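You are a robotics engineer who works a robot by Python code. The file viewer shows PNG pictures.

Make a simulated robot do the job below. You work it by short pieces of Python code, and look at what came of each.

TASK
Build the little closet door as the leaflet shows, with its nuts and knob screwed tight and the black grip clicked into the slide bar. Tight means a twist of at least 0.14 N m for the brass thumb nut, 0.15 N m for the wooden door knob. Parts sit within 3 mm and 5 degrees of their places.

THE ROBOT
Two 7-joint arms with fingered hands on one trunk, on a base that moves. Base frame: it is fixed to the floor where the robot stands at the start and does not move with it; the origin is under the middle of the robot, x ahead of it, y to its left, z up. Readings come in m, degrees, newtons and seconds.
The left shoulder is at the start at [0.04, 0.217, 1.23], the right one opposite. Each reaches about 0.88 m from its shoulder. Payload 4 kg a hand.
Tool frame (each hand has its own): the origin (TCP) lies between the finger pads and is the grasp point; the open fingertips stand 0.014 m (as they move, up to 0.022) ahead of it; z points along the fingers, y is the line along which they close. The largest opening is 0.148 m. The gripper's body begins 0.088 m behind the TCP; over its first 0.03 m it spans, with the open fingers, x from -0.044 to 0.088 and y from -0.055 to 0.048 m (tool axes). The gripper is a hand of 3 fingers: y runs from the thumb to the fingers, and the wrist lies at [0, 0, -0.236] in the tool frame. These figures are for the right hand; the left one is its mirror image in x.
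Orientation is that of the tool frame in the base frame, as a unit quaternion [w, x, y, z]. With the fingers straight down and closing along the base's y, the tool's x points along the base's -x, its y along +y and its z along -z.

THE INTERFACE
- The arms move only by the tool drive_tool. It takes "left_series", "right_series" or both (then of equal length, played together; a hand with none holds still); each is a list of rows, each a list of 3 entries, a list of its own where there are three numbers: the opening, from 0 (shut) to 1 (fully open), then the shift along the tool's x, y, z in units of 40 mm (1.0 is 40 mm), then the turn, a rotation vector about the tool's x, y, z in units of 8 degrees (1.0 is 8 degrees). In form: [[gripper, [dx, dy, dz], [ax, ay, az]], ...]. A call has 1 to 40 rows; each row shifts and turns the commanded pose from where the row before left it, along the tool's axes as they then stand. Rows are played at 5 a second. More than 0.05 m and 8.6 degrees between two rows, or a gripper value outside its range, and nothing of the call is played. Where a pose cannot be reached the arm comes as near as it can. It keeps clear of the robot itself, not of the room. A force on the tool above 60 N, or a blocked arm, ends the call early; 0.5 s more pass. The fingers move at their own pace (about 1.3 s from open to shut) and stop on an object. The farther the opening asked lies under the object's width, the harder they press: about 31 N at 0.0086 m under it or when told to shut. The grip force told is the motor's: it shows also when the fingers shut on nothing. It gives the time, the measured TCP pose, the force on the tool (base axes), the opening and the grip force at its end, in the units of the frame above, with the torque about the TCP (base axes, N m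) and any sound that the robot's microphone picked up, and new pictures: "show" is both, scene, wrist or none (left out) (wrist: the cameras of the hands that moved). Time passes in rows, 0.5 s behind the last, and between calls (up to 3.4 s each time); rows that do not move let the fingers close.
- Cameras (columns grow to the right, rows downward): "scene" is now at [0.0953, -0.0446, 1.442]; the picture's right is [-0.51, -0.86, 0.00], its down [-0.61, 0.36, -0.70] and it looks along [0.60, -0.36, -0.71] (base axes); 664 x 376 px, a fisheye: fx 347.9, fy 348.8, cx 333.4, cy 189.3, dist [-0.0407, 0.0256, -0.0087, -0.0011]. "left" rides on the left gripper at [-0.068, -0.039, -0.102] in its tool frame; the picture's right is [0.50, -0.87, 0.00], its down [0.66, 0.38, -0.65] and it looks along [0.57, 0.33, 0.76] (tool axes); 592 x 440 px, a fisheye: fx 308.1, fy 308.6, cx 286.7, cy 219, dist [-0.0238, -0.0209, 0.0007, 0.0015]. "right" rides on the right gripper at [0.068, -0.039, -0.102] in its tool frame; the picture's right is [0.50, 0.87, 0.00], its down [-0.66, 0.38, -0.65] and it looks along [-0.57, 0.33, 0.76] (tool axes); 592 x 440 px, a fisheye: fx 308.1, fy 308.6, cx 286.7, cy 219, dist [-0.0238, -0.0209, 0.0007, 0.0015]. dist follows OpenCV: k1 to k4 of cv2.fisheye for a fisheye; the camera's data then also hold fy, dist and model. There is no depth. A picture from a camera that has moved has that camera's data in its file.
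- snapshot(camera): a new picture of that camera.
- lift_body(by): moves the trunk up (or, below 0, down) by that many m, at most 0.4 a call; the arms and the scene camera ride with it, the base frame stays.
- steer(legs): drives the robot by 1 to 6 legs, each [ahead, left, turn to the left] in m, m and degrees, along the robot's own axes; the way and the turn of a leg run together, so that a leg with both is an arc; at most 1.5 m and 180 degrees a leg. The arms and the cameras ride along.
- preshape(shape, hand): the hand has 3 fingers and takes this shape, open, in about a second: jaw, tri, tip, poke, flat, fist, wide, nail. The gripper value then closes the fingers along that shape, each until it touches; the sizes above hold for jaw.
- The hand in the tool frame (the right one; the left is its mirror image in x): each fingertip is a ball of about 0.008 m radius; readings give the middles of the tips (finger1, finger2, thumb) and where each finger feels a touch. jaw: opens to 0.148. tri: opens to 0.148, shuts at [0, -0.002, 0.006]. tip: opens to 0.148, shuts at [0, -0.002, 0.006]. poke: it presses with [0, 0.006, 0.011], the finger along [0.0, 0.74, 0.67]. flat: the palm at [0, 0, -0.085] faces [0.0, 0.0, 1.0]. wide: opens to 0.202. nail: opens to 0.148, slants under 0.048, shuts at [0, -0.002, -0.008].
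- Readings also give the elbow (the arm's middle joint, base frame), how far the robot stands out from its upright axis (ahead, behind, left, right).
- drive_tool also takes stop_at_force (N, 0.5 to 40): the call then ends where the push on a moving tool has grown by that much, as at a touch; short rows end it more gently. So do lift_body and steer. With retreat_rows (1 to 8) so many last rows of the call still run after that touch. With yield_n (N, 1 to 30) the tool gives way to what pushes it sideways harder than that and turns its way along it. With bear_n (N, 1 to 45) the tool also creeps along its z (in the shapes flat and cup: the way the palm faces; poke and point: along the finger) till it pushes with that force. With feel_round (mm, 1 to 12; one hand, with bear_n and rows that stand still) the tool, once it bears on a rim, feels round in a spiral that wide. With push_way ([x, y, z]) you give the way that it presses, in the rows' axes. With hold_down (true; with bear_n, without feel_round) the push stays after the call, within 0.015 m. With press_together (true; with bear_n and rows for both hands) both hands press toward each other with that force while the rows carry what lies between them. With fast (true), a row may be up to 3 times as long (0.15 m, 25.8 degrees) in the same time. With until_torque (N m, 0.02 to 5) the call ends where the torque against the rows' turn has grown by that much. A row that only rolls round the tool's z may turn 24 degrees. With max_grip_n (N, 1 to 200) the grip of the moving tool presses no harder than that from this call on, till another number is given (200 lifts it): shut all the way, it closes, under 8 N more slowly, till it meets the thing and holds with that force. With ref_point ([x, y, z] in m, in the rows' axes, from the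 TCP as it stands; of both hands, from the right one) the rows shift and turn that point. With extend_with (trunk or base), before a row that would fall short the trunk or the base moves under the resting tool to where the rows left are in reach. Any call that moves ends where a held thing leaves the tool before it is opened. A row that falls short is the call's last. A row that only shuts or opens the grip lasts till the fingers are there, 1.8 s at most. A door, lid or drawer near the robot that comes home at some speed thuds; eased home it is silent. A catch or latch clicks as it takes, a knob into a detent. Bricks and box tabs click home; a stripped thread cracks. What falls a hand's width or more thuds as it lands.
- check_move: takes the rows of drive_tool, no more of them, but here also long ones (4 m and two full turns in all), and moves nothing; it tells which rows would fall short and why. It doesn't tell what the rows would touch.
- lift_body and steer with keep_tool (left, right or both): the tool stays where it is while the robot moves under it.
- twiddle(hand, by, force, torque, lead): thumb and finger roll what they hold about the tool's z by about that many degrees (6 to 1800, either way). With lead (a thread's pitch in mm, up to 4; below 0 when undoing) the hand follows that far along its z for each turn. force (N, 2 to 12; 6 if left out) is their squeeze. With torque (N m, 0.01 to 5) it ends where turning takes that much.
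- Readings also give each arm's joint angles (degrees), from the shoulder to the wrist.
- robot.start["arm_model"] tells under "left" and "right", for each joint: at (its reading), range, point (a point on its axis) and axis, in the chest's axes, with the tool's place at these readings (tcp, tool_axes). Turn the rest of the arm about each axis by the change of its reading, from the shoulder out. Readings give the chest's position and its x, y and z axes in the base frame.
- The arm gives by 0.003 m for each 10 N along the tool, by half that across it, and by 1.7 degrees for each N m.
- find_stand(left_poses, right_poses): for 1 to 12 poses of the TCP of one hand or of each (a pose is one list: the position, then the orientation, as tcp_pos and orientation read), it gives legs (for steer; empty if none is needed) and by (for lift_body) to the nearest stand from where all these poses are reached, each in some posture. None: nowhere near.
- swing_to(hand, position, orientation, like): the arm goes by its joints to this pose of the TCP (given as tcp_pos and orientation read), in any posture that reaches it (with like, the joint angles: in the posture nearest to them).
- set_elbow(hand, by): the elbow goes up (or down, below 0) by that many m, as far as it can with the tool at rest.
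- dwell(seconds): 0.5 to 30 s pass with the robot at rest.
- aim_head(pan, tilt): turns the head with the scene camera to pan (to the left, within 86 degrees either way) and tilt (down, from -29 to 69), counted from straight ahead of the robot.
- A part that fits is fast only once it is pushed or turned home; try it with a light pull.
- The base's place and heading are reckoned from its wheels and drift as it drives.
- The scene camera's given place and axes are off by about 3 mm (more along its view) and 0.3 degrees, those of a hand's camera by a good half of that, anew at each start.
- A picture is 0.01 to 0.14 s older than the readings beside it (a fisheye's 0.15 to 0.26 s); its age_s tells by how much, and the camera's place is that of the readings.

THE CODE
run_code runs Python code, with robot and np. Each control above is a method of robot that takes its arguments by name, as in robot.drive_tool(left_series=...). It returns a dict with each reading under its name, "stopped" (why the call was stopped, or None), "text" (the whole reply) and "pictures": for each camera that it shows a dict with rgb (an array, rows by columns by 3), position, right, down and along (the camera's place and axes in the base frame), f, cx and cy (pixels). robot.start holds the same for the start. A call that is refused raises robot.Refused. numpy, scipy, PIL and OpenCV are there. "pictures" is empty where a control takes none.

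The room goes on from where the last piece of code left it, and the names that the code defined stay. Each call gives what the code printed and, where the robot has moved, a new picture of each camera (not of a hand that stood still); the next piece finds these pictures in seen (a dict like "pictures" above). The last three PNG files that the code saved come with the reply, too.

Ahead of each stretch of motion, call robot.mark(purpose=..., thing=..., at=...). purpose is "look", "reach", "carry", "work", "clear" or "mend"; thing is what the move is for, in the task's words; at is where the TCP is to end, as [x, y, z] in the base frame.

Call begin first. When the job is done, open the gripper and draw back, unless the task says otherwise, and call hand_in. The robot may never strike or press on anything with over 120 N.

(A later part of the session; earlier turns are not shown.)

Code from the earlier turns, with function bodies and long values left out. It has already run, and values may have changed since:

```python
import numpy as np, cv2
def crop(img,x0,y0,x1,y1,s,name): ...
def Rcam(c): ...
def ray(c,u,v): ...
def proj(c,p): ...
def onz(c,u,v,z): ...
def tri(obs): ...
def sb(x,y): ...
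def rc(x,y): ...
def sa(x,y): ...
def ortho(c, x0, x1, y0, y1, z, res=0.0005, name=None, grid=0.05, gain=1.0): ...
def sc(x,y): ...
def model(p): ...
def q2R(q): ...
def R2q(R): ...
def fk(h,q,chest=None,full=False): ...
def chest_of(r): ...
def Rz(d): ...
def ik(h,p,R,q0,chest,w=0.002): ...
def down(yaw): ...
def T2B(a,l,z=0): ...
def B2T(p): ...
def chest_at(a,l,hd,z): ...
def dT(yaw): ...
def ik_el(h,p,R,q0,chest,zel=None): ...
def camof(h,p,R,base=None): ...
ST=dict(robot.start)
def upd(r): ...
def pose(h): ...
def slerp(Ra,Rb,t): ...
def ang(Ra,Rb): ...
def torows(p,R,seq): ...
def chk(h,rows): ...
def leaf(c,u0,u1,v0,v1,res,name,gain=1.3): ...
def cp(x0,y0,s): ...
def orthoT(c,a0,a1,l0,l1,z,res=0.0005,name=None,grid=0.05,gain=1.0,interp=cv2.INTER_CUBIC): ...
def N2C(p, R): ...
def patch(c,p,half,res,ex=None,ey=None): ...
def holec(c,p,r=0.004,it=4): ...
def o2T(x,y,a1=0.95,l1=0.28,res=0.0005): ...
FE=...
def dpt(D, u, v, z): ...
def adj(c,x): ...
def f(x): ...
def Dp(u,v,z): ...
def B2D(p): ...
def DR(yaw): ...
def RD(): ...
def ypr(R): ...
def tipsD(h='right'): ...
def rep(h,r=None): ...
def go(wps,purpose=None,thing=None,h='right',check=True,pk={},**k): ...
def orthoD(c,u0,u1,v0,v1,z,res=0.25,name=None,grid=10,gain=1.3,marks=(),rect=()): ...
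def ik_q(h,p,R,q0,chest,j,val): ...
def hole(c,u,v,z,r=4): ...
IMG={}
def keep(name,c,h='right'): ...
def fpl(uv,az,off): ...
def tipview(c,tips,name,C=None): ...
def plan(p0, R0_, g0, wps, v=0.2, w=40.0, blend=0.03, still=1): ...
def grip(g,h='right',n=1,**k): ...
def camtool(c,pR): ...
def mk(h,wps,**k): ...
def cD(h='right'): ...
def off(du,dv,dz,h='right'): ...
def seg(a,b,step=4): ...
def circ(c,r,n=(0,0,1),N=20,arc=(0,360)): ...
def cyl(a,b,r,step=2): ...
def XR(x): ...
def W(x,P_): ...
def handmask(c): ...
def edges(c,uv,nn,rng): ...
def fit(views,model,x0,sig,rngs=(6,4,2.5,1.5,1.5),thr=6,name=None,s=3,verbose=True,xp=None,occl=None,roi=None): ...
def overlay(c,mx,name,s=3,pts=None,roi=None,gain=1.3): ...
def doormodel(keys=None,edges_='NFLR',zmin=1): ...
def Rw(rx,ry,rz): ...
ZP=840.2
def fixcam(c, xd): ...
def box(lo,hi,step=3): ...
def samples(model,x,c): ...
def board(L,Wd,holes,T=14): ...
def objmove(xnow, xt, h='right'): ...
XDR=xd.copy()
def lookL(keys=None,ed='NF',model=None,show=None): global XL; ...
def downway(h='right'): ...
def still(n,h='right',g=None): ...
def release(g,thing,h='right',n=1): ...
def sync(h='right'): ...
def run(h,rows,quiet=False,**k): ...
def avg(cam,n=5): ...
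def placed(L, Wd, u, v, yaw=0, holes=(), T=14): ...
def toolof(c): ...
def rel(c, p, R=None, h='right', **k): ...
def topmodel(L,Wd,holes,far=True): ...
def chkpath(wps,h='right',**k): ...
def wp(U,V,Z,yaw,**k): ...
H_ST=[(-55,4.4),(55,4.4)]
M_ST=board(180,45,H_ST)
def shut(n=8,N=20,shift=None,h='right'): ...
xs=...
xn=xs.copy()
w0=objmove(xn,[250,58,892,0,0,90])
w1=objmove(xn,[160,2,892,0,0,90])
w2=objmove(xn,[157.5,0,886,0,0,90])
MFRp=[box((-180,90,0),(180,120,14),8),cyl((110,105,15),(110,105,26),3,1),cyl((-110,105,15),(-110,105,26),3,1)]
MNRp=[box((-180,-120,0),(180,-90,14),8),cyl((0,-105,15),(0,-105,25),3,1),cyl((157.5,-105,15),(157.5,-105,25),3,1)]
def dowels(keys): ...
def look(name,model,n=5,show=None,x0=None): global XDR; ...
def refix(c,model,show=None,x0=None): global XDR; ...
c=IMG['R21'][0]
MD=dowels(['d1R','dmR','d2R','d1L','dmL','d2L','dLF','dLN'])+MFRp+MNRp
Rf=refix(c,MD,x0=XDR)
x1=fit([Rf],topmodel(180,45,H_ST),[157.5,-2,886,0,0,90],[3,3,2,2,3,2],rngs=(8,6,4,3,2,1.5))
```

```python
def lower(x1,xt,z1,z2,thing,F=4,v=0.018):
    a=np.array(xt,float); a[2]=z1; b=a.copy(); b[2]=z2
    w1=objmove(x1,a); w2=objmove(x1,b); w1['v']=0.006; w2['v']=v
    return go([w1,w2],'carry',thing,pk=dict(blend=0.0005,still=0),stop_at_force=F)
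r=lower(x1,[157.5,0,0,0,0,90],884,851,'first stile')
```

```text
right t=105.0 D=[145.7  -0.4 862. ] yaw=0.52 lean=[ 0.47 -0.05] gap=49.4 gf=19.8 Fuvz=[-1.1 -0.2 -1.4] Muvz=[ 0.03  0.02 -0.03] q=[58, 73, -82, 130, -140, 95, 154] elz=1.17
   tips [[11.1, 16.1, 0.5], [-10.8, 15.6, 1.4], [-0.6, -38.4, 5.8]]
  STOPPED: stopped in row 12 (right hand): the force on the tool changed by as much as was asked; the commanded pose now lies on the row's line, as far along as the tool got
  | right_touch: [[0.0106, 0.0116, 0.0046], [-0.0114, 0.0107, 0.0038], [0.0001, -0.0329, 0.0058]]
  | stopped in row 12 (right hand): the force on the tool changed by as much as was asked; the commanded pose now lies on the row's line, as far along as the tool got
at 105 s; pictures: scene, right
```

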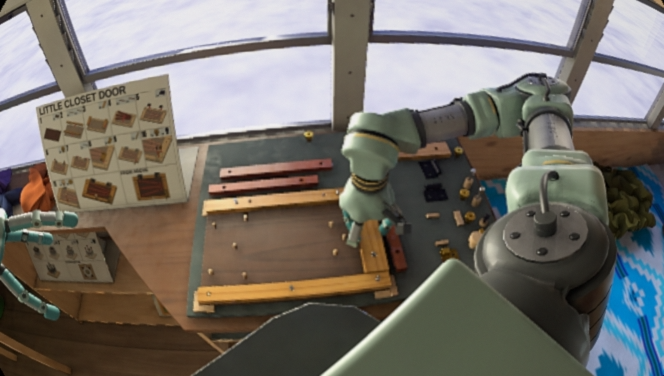

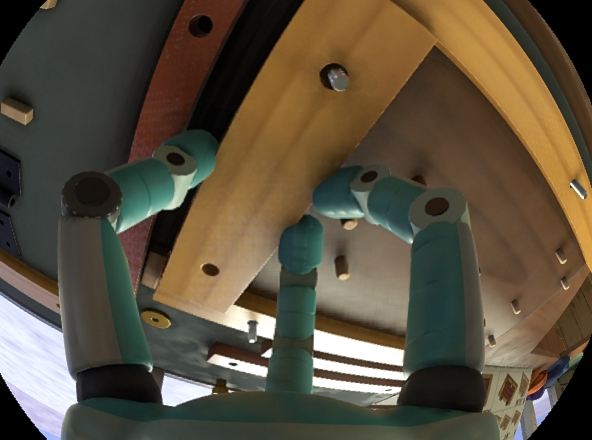

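```python
r=upd(robot.dwell(seconds=0.5)); rep('right',r)
Rf=look('R22',MD)
x1=fit([Rf],topmodel(180,45,H_ST),[157.5,0,860,0,0,90],[3,3,3,3,3,2],rngs=(6,4,3,2,1.5))
overlay(Rf,[(topmodel(180,45,H_ST),x1),(MD,[0,0,ZP,0,0,0])],'a.png',roi=(130,0,480,380))
crop(avg('scene',5)['rgb'],320,180,420,310,9,'b.png')
```

```text
right t=105.5 D=[145.6  -0.4 862.2] yaw=0.52 lean=[ 0.47 -0.05] gap=49.4 gf=19.8 Fuvz=[ 0.6 -1.3 -0.2] Muvz=[-0.    0.01  0.02] q=[58, 73, -82, 130, -140, 95, 154] elz=1.17
   tips [[11.1, 16.1, 0.5], [-10.8, 15.6, 1.4], [-0.6, -38.4, 5.8]]
  | right_mean force: [-1.05, -0.16, -0.89]
  | right_touch: [[0.0109, 0.0114, 0.0052], [-0.0112, 0.0111, 0.0035], [0.0006, -0.0327, 0.0054]]
fit [ -0.13   0.   838.63   0.    -0.04   0.06] sd [0.11 0.05 0.17 0.09 0.07 0.03] n 287 med 0.29
fit [157.98   0.5  862.21  -0.94  -1.34  90.22] sd [0.04 0.07 0.16 0.52 0.13 0.05] n 127 med 0.19
at 105 s; pictures: scene, a.png, b.png
```

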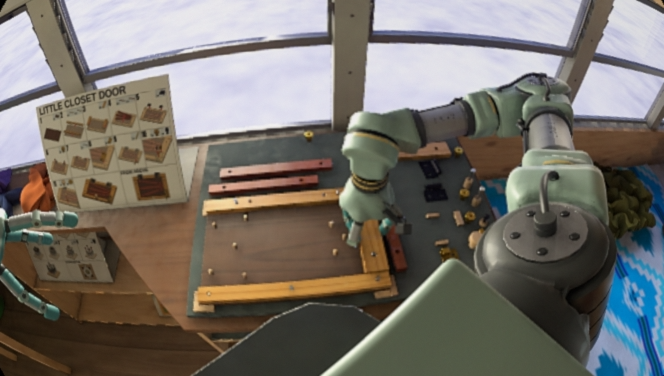

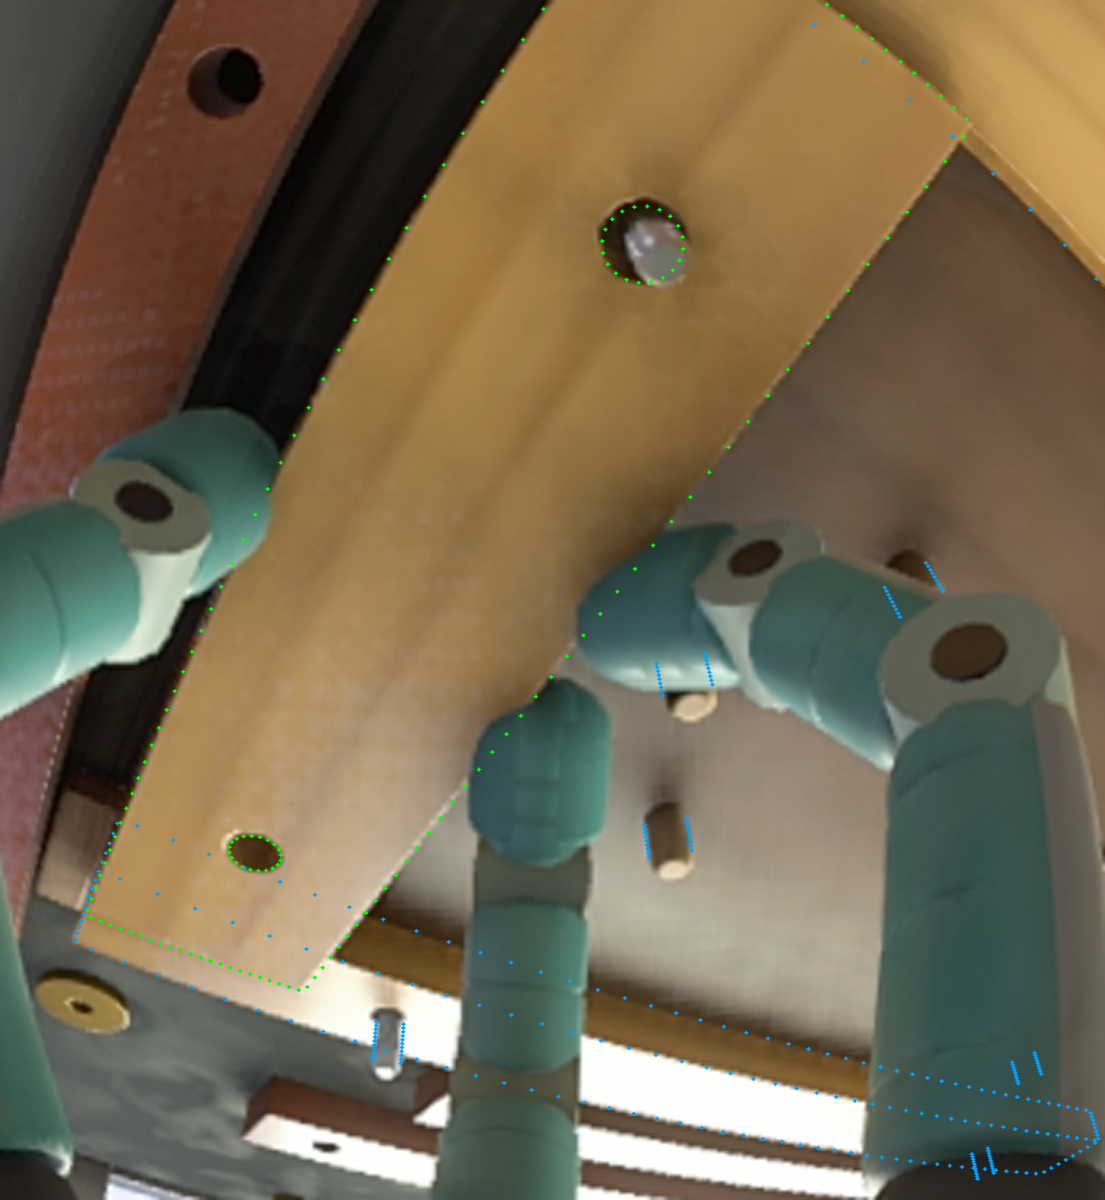

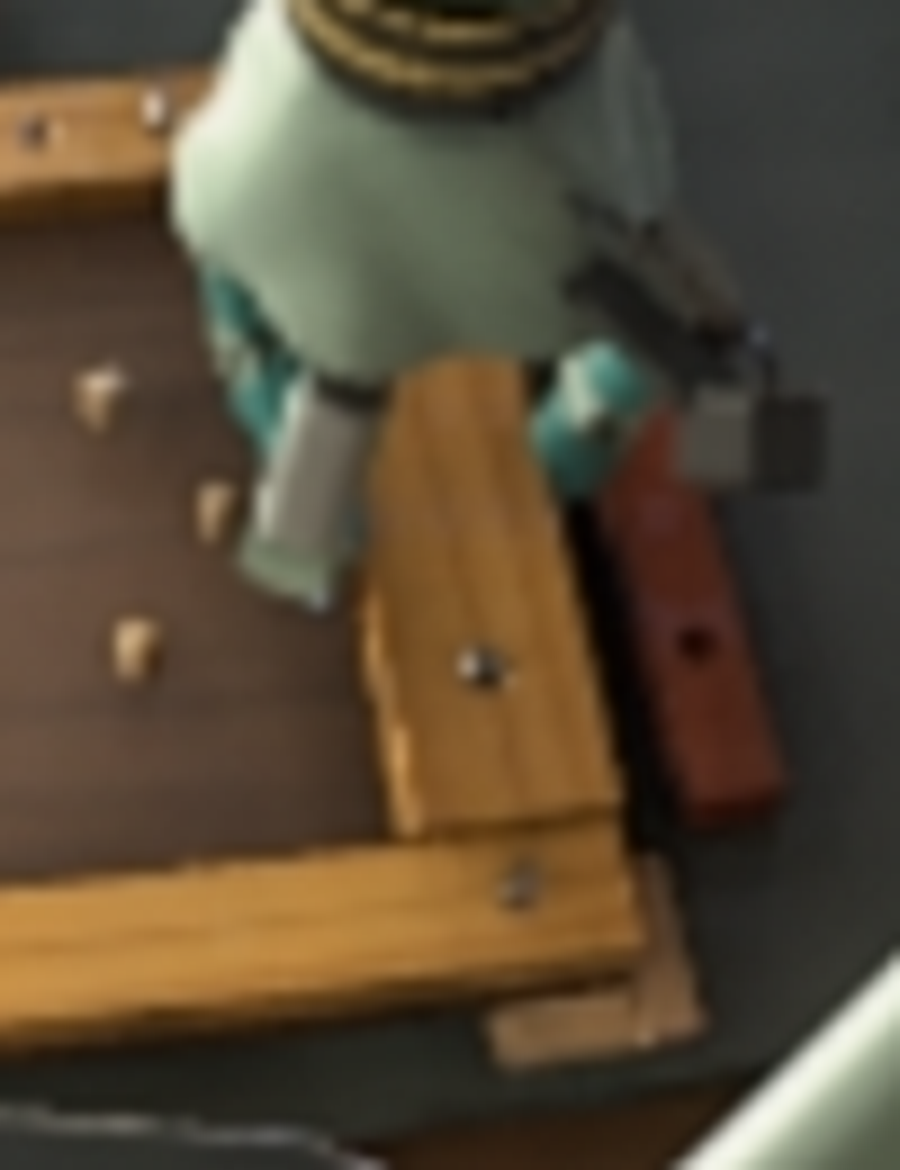

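```python
sync(); robot.mark(purpose='work',thing='first stile',at=[float(x) for x in off(0,0,-7)])
r=run('right',still(7),bear_n=10)
Rf=look('R23',MD)
x1=fit([Rf],topmodel(180,45,H_ST),[157.5,0,856,0,0,90],[1,1,3,3,3,1],rngs=(6,4,3,2,1.5))
overlay(Rf,[(topmodel(180,45,H_ST),x1),(MD,[0,0,ZP,0,0,0])],'a.png',roi=(130,0,480,380))
```

```text
right t=107.2 D=[146.2   0.2 853. ] yaw=0.52 lean=[1.15 0.05] gap=49.4 gf=19.8 Fuvz=[-0.3  0.6  9.8] Muvz=[-0.02 -0.34  0.02] q=[57, 72, -82, 129, -142, 94, 155] elz=1.16
   tips [[11.1, 16.1, 0.5], [-10.8, 15.6, 1.4], [-0.6, -38.4, 5.8]]
  | right_mean force: [0.07, -0.08, 4.91]
  | right_touch: [[0.011, 0.0108, 0.0023], [-0.0113, 0.0108, 0.0017], [-0.0002, -0.0331, 0.005]]
fit [  0.32   0.86 839.88   0.06  -0.03   0.09] sd [0.1  0.06 0.17 0.1  0.06 0.03] n 291 med 0.33
fit [157.93   0.05 854.81  -2.49  -0.02  90.15] sd [0.04 0.07 0.15 0.43 0.12 0.05] n 136 med 0.26
at 107 s; pictures: scene, right, a.png
```

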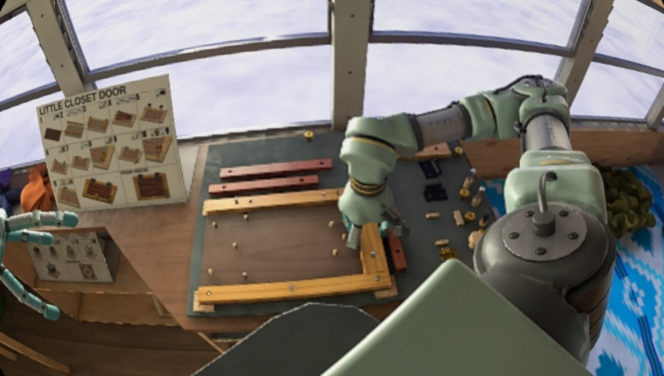

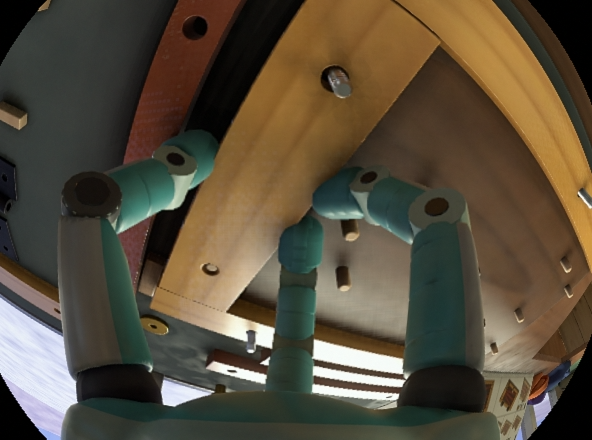

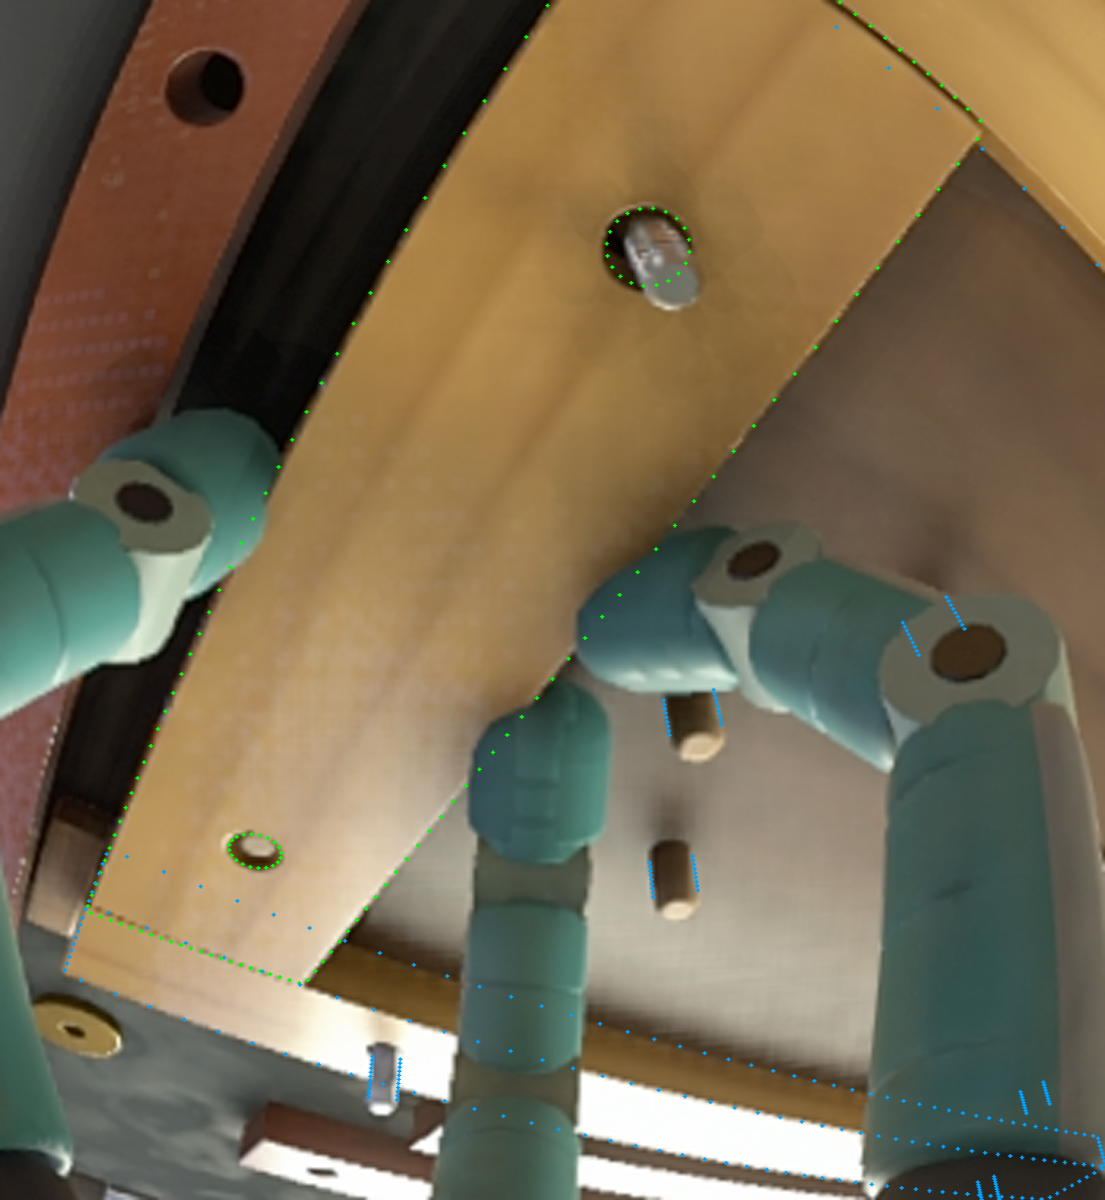

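```python
print(cD())
robot.mark(purpose='work',thing='first stile',at=[float(x) for x in pose('right')[0]+[0,0,.003]])
go([dict(p=off(0,0,6.5))],pk=dict(v=0.01,still=3))
Rf=look('R24',MD)
x1=fit([Rf],topmodel(180,45,H_ST),[157.5,0,856,0,0,90],[1,1,3,3,3,1],rngs=(6,4,3,2,1.5))
```

```text
[146.2484   0.0823 850.0599]
right t=108.9 D=[147.8  -0.2 855.4] yaw=0.52 lean=[ 0.73 -0.24] gap=49.1 gf=20.0 Fuvz=[-0.6  0.3 -1.1] Muvz=[-0.   -0.03  0.06] q=[57, 73, -82, 130, -141, 94, 155] elz=1.16
   tips [[11.1, 16.1, 0.5], [-10.8, 15.6, 1.4], [-0.6, -38.4, 5.8]]
  | right_mean force: [0.15, 0.49, -0.75]
  | right_touch: [[0.0107, 0.0112, 0.0038], [-0.0108, 0.0112, 0.0042], [-0.0001, -0.0333, 0.0051]]
fit [  0.25   0.29 840.22   0.04  -0.01   0.14] sd [0.09 0.05 0.17 0.09 0.07 0.03] n 290 med 0.31
fit [158.28   0.68 855.71  -0.46  -0.35  90.21] sd [0.04 0.07 0.16 0.5  0.12 0.05] n 129 med 0.17
at 109 s; pictures: scene
```

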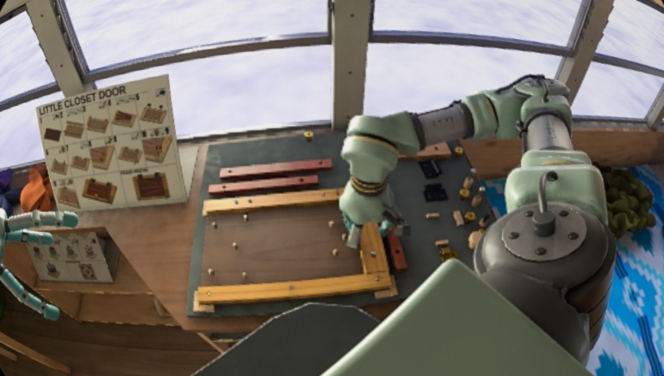

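```python
sync()
go([dict(p=off(0,0,-3))],'work','first stile',pk=dict(v=0.015,still=0),quiet=True)
release(0.44,'first stile')
go([dict(p=off(-1,0,45),v=0.1),wp(300,230,905,-88,g=0.5),wp(313,243,882,-90,v=0.08)],'reach','second stile',pk=dict(v=0.2,blend=0.015,still=3))
Rc=keep('R25',avg('right'))
xs=fit(Rc,topmodel(180,45,H_ST),[325,230,846,0,0,0],[3,3,1.5,.3,.3,1],rngs=(8,6,4,2.5,1.5))
print(B2D(toolof(Rc)[0]),tipsD())
orthoD(Rc,220,450,100,290,835,0.2,'a.png',10,gain=2.0,marks=[(*t[:2],None,9) for t in tipsD()])
```

```text
right t=115.2 D=[315.7 242.4 879.5] yaw=-90.35 lean=[ 0.06 -0.48] gap=73.8 gf=0.0 Fuvz=[ 0.3 -0.  -0.2] Muvz=[ 0.03 -0.    0.  ] q=[38, 68, -34, 68, -142, 108, 172] elz=1.13
   tips [[39.8, 22.0, 5.4], [-38.0, 22.4, 6.3], [-0.6, -45.3, 6.3]]
  | right_mean force: [0.09, -0.22, 0.05]
fit [323.04 230.87 845.06  -0.4   -0.47  -0.06] sd [0.07 0.05 0.16 0.25 0.11 0.05] n 161 med 0.27
[317.8105 242.9103 880.2408] [[276.0652 264.6241 873.8684]
 [353.8671 264.5373 873.0566]
 [316.0502 197.0713 873.5817]]
at 115 s; pictures: scene, right, a.png
```

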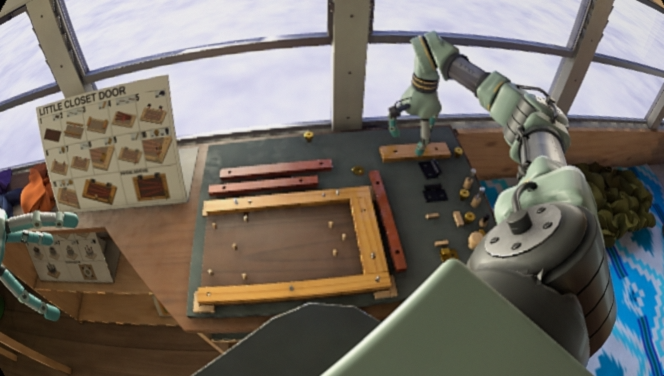

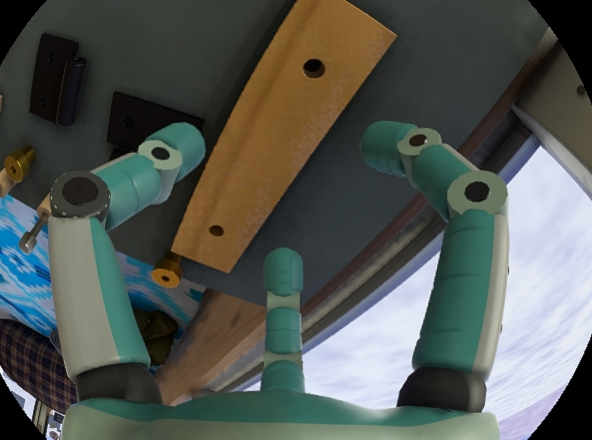

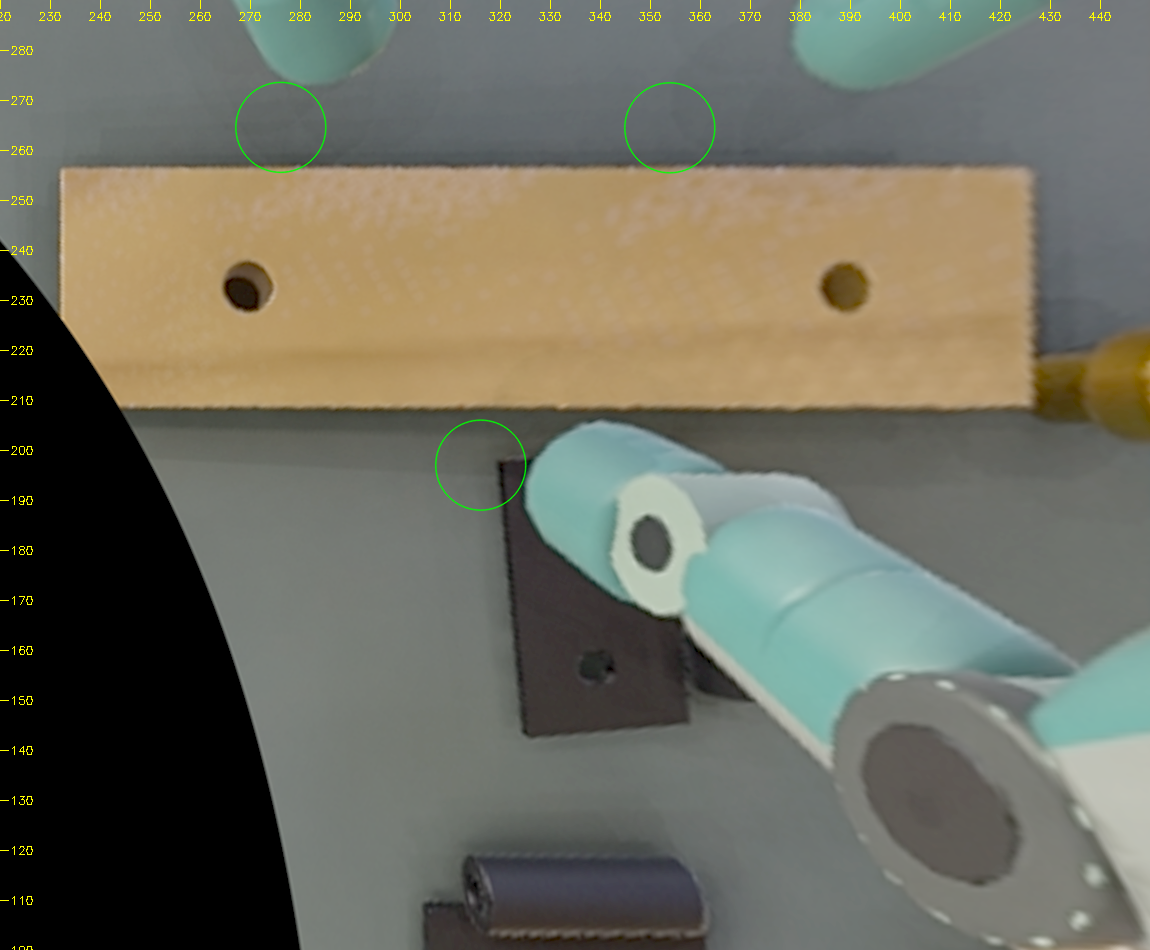

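```python
w1=rel(Rc,Dp(310.5,244,866),DR(-89.5)); w2=rel(Rc,Dp(310.5,244,842),DR(-89.5))
go([w1,w2],'reach','second stile',pk=dict(v=0.025,still=0,blend=0.003),stop_at_force=2.5)
if B2D(pose('right')[0])[2]<849:
    shut(8,20)
    if ST['right_grasp_force']>15:
        go([dict(p=off(0,0,12),v=0.03)],'carry','second stile',pk=dict(still=3))
        Rc=keep('R26',avg('right')); t=B2D(toolof(Rc)[0])
        xs=fit(Rc,topmodel(180,45,H_ST),np.r_[t+[12,-11,-1],0,0,0],[3,3,3,5,3,2],rngs=(10,8,6,4,2.5,1.5),name='a.png'); print(t)
```

```text
right t=117.7 D=[307.9 244.1 846.4] yaw=-89.69 lean=[0. 0.] gap=73.6 gf=0.1 Fuvz=[-0.   0.5  1.8] Muvz=[-0.01  0.02 -0.01] q=[36, 66, -34, 66, -143, 104, 173] elz=1.11
   tips [[39.8, 22.0, 5.4], [-38.9, 22.6, 6.1], [-0.6, -45.3, 6.3]]
  STOPPED: stopped in row 9 (right hand): the force on the tool changed by as much as was asked; the commanded pose now lies on the row's line, as far along as the tool got
  | right_touch: [[0.0391, 0.0232, 0.0155], -, -]
  | stopped in row 9 (right hand): the force on the tool changed by as much as was asked; the commanded pose now lies on the row's line, as far along as the tool got
right t=120.0 D=[307.9 243.9 846.4] yaw=-89.69 lean=[ 0.18 -0.14] gap=48.1 gf=20.4 Fuvz=[-0.2 -0.6 -0.9] Muvz=[-0.02  0.02  0.01] q=[36, 66, -34, 66, -143, 104, 173] elz=1.11
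   tips [[12.6, 17.3, 0.8], [-10.7, 17.1, 1.5], [-0.1, -37.2, 6.1]]
  | right_mean force: [0.09, 0.09, 0.03]
  | right_touch: [[0.0126, 0.0118, 0.0034], [-0.0104, 0.0122, 0.0023], [-0.0001, -0.0317, 0.0061]]
right t=121.2 D=[307.8 243.2 859.6] yaw=-89.69 lean=[ 0.18 -0.14] gap=48.7 gf=19.8 Fuvz=[-0.9  0.9 -0.6] Muvz=[ 0.02 -0.03  0.01] q=[37, 66, -34, 67, -143, 106, 173] elz=1.12
   tips [[12.6, 17.3, 0.8], [-12.2, 16.8, 0.9], [-0.1, -37.2, 6.1]]
  | right_mean force: [-0.45, 0.09, -0.52]
  | right_touch: [[0.0117, 0.0116, 0.0043], [-0.0117, 0.0121, 0.0037], [-0.0002, -0.0325, 0.0057]]
fit [323.83 234.73 858.06   0.17  -0.58   0.31] sd [0.05 0.04 0.15 0.46 0.1  0.04] n 155 med 0.21
[309.8826 244.8197 859.0451]
at 121 s; pictures: scene, right, a.png
```

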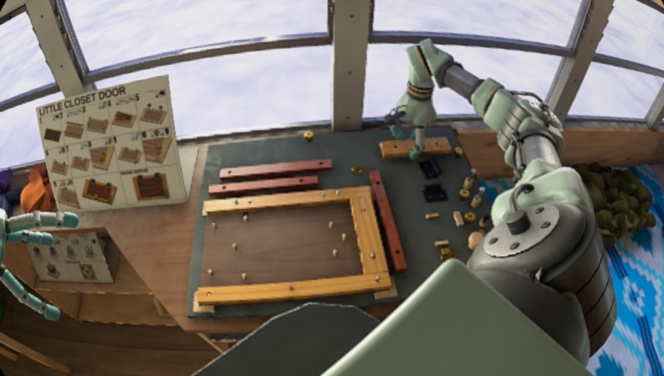

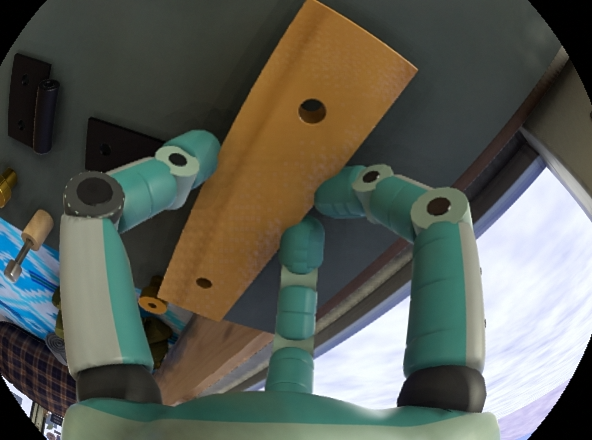

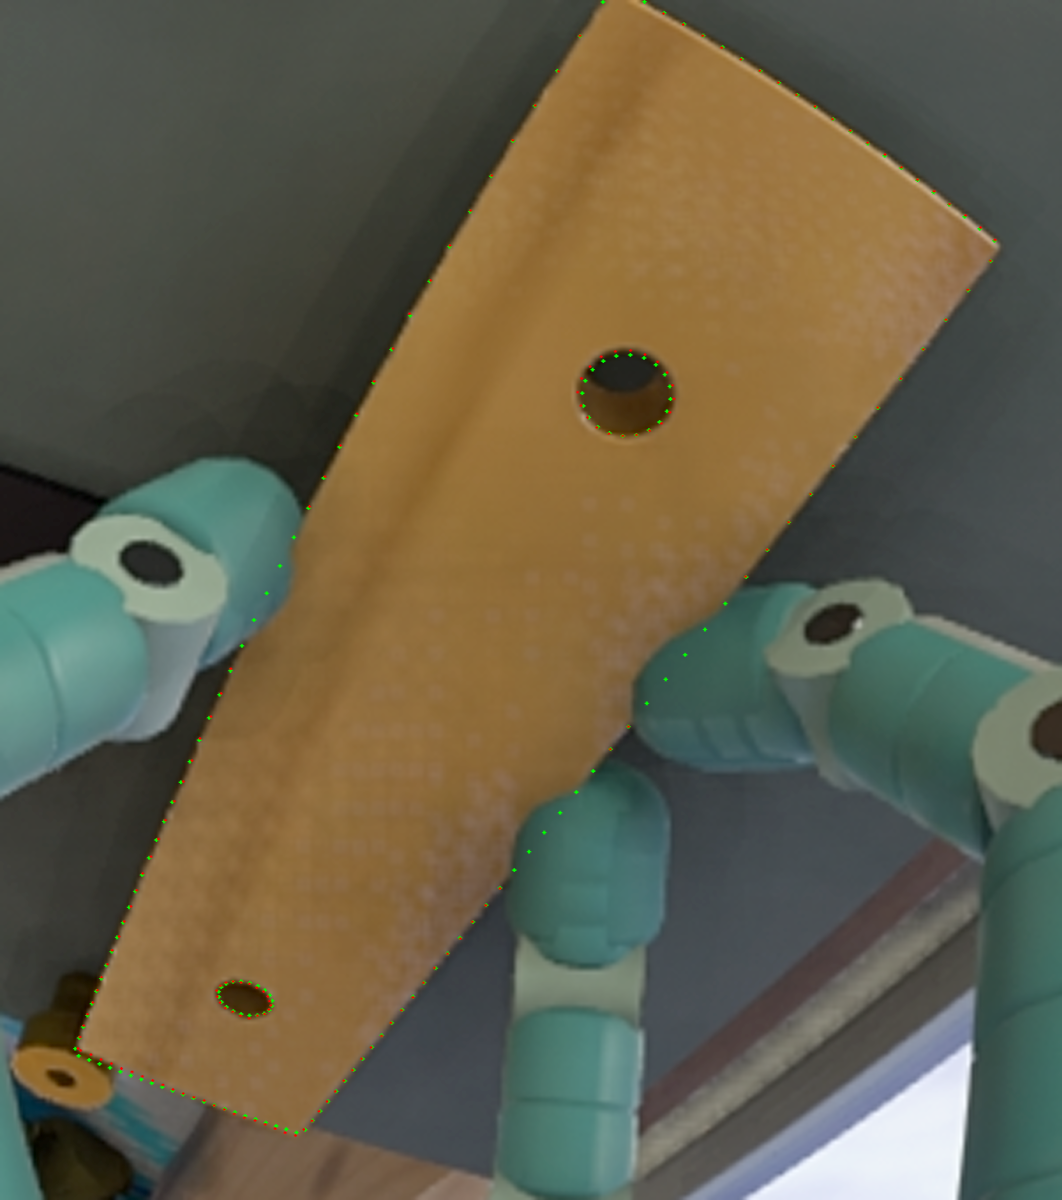

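```python
xn=xs.copy()
w0=objmove(xn,[310,225,897,0,0,4]); w1=objmove(xn,[-150,4,897,0,0,90]); w2=objmove(xn,[-157.5,0,874,0,0,90]); w0['v']=0.08; w2['v']=0.05
go([w0,w1,w2],'carry','second stile',pk=dict(v=0.17,blend=0.018,still=5))
MSR=[box((135,-90,0),(180,90,14),8)]
MD=dowels(['d1R','dmR','d2R','d1L','dmL','d2L'])+MFRp+MNRp
Rf=look('R27',MD)
x1=fit([Rf],topmodel(180,45,H_ST),[-157.5,0,874,0,0,90],[3,3,2,2,3,2],rngs=(8,6,4,3,2,1.5))
overlay(Rf,[(topmodel(180,45,H_ST),x1),(MD,[0,0,ZP,0,0,0])],'a.png',roi=(0,0,592,380))
Lf=lookL(model=dowels(['d1R','dmR','d2R','d2L'])+MFRp+MNRp)
x2=fit([Lf],M_ST,x1,[2,2,1,3,2,1],rngs=(4,3,2,1.5),name='b.png')
```

```text
right t=127.6 D=[-167.3  -16.7  873.6] yaw=0.07 lean=[ 0.24 -0.89] gap=47.7 gf=19.9 Fuvz=[ 0.9  0.5 -1. ] Muvz=[ 0.01  0.01 -0.03] q=[64, 22, -74, 95, -154, 120, 152] elz=1.09
   tips [[11.0, 16.6, 0.0], [-11.7, 17.6, 1.4], [-0.1, -37.2, 6.1]]
  | right_mean force: [0.04, -0.05, -0.56]
  | right_touch: [[0.0107, 0.0123, 0.0037], [-0.0104, 0.0121, 0.0029], [0.0005, -0.0318, 0.0058]]
fit [ -1.41  -1.27 840.2   -0.13  -0.05   0.37] sd [0.11 0.21 0.21 0.12 0.1  0.08] n 88 med 0.28
fit [-156.31    0.98  871.94   -0.48    0.27   89.59] sd [0.05 0.05 0.13 0.38 0.1  0.05] n 157 med 0.21
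fit [  1.78  -0.38 840.22  -0.2   -0.24   0.23] sd [0.54 0.22 0.39 0.11 0.09 0.04] n 349 med 0.31
fit [-157.86    0.94  874.61    3.23   -1.99   92.86] sd [0.8  0.43 0.64 0.4  0.27 0.34] n 204 med 0.27
at 128 s; pictures: scene, right, a.png, b.png
```

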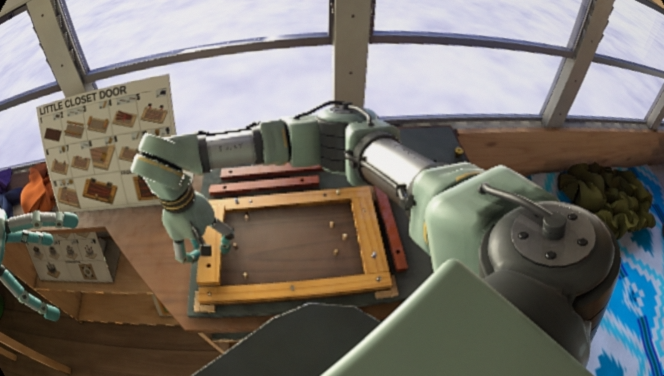

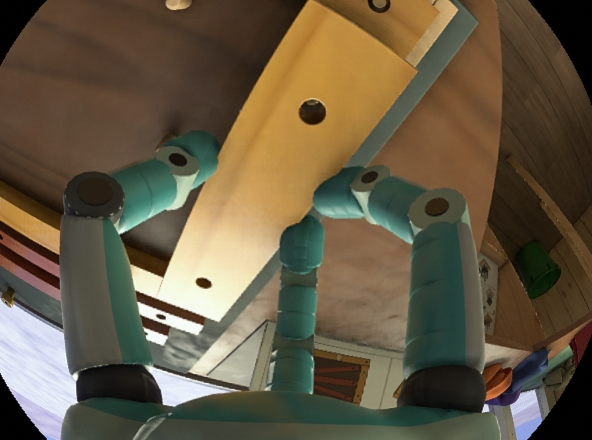

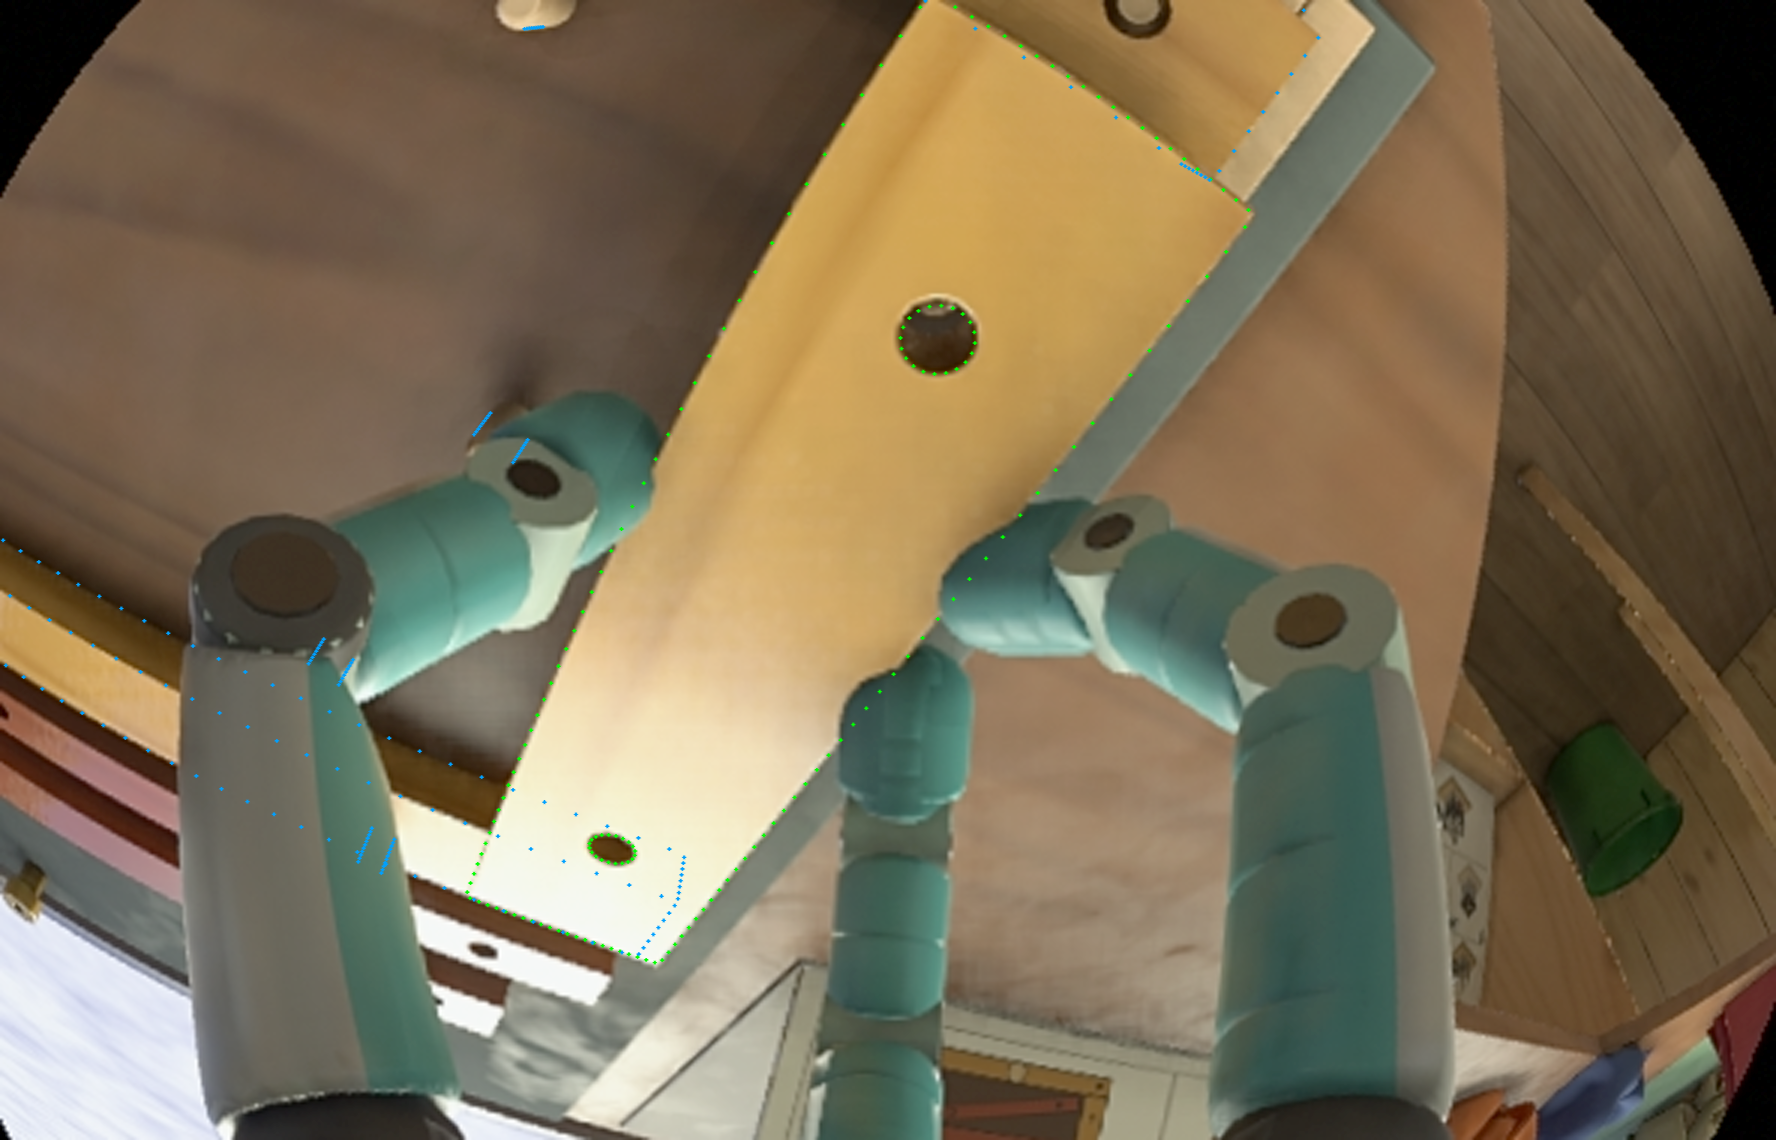

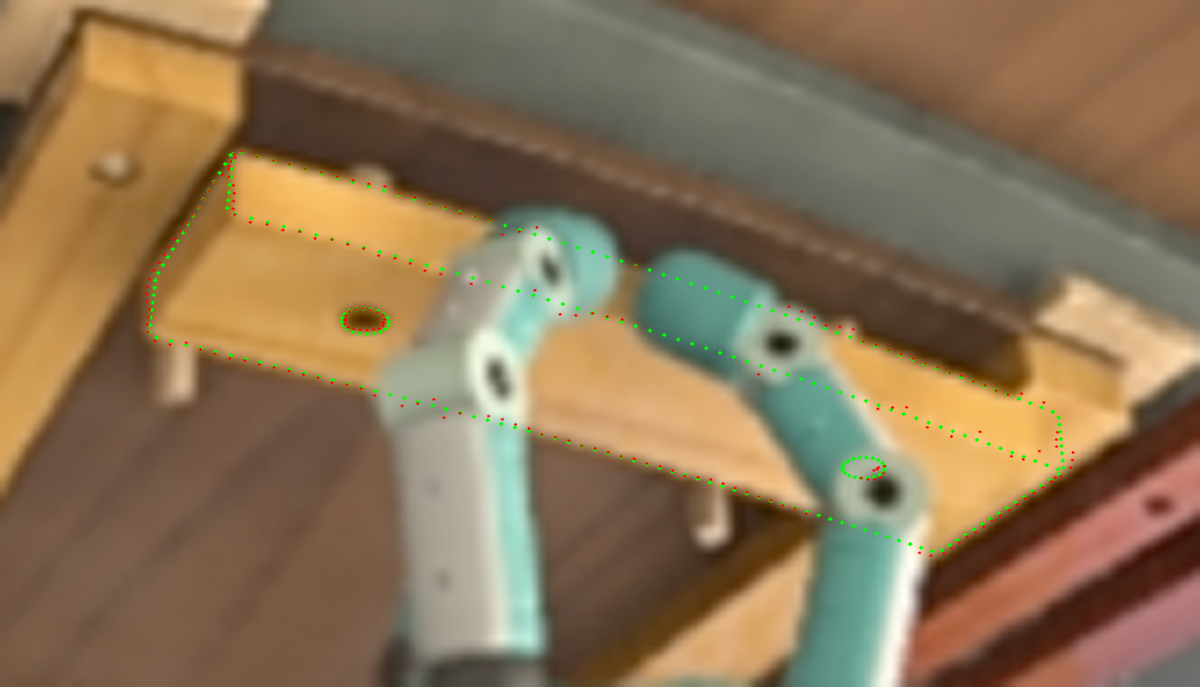

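```python
def polymask(c,x,L,Wd,T=14,grow=5):
    m=np.zeros(c['rgb'].shape[:2],np.uint8)
    for z in (0,-T):
        t=np.linspace(-1,1,30); pts=np.r_[np.c_[t*L/2,t*0+Wd/2],np.c_[t*0+L/2,-t*Wd/2],np.c_[-t*L/2,t*0-Wd/2],np.c_[t*0-L/2,t*Wd/2]]
        uv=proj(c,W(np.array(x,float),np.c_[pts,np.full(len(pts),z)])); cv2.fillPoly(m,[uv.round().astype(np.int32)],1)
    return cv2.dilate(m,np.ones((grow,grow)))
def refix(c,model,show=None,x0=None,occl=None):
    global XDR
    xp=[0,0,ZP,0,0,0.08]
    XDR=fit(c,model,xp if x0 is None else x0,[2,2,1.5,.15,.15,.15],rngs=(6,4,2.5,1.5,1.5),name=show,xp=xp,occl=occl)
    return fixcam(c,XDR)
def measure(name,top,L,Wd,xg,MD,show='a.png',new=True,roi=(0,0,592,380),sig=(3,3,2,2,3,2),T=14):
    c=keep(name,avg('right',5)) if new else IMG[name][0]
    x0=fit([c],top,xg,sig,rngs=(8,6,4,3,2,1.5),verbose=False)
    Rf=refix(c,MD,occl=polymask(c,x0,L,Wd,T))
    x1=fit([Rf],top,x0-XDR+[0,0,ZP,0,0,0],sig,rngs=(4,3,2,1.5))
    if show: overlay(Rf,[(top,x1),(MD,[0,0,ZP,0,0,0])],show,roi=roi,s=2.5)
    return x1,Rf
MD=dowels(['d1R','dmR','d2R','d1L','dmL','d2L'])+MFRp+MNRp+[circ((-157.5,-105,14),4.5),circ((-88.3,-67.2,10),4,N=16)]
x1,Rf=measure('R27',topmodel(180,45,H_ST),180,45,[-157.5,0,873,0,0,90],MD,None,new=False)
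overlay(Rf,[(topmodel(180,45,H_ST),x1),(MD,[0,0,ZP,0,0,0]),([circ((-157.5,-55,13),2.7)],[0,0,ZP,0,0,0])],'a.png',roi=(150,0,480,140))
```

```text
fit [ -1.14  -1.44 840.12  -0.05  -0.11   0.09] sd [0.1  0.15 0.21 0.1  0.11 0.07] n 84 med 0.28
fit [-156.54    0.42  872.18   -0.42    0.35   89.87] sd [0.05 0.05 0.13 0.38 0.1  0.05] n 157 med 0.21
at 128 s; pictures: a.png
```

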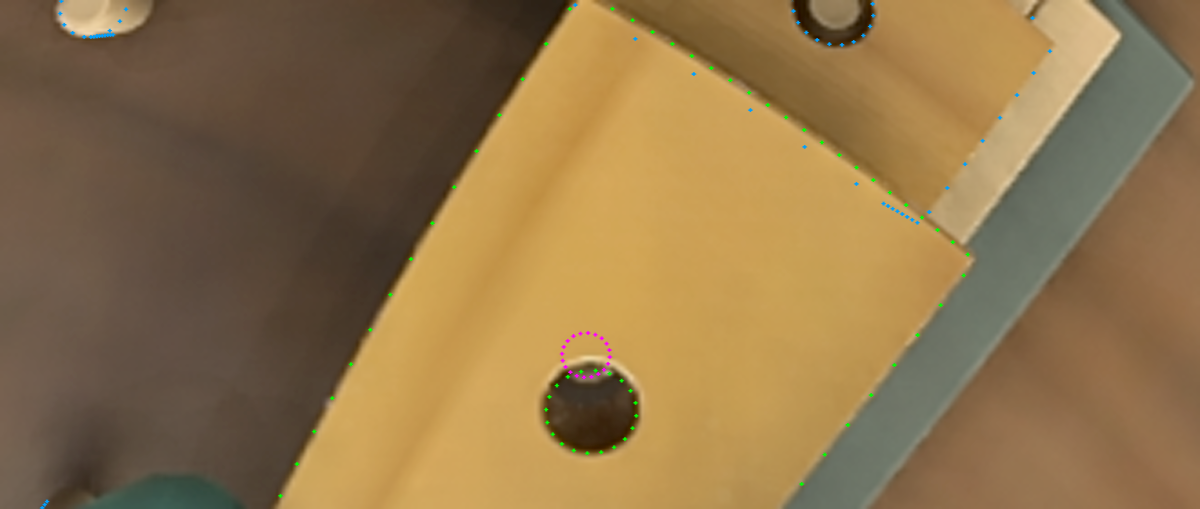

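```python
r=lower(x1,[-157.5,0,0,0,0,90],870.5,851,'second stile',F=5,v=0.015)
z=B2D(pose('right')[0])[2]
x2,Rf=measure('R28',topmodel(180,45,H_ST),180,45,[-157.5,0,z-1.4,0,0,90],MD)
```

```text
right t=129.9 D=[-168.4  -15.9  854.1] yaw=0.07 lean=[ 0.05 -0.34] gap=47.7 gf=20.3 Fuvz=[-0.  -1.   4.4] Muvz=[-0.01 -0.15  0.01] q=[62, 22, -74, 94, -155, 118, 152] elz=1.08
   tips [[11.0, 16.6, 0.0], [-11.7, 17.6, 1.4], [-0.1, -37.2, 6.1]]
  | right_touch: [[0.0114, 0.0119, 0.0033], [-0.0112, 0.0126, 0.0025], [0.0007, -0.0317, 0.0062]]
fit [  0.07  -0.11 840.16  -0.07  -0.18  -0.04] sd [0.1  0.14 0.2  0.08 0.09 0.05] n 89 med 0.26
fit [-157.22   -0.24  856.17   -3.08    0.15   90.1 ] sd [0.05 0.05 0.17 0.45 0.14 0.05] n 131 med 0.22
at 130 s; pictures: scene, right, a.png
```

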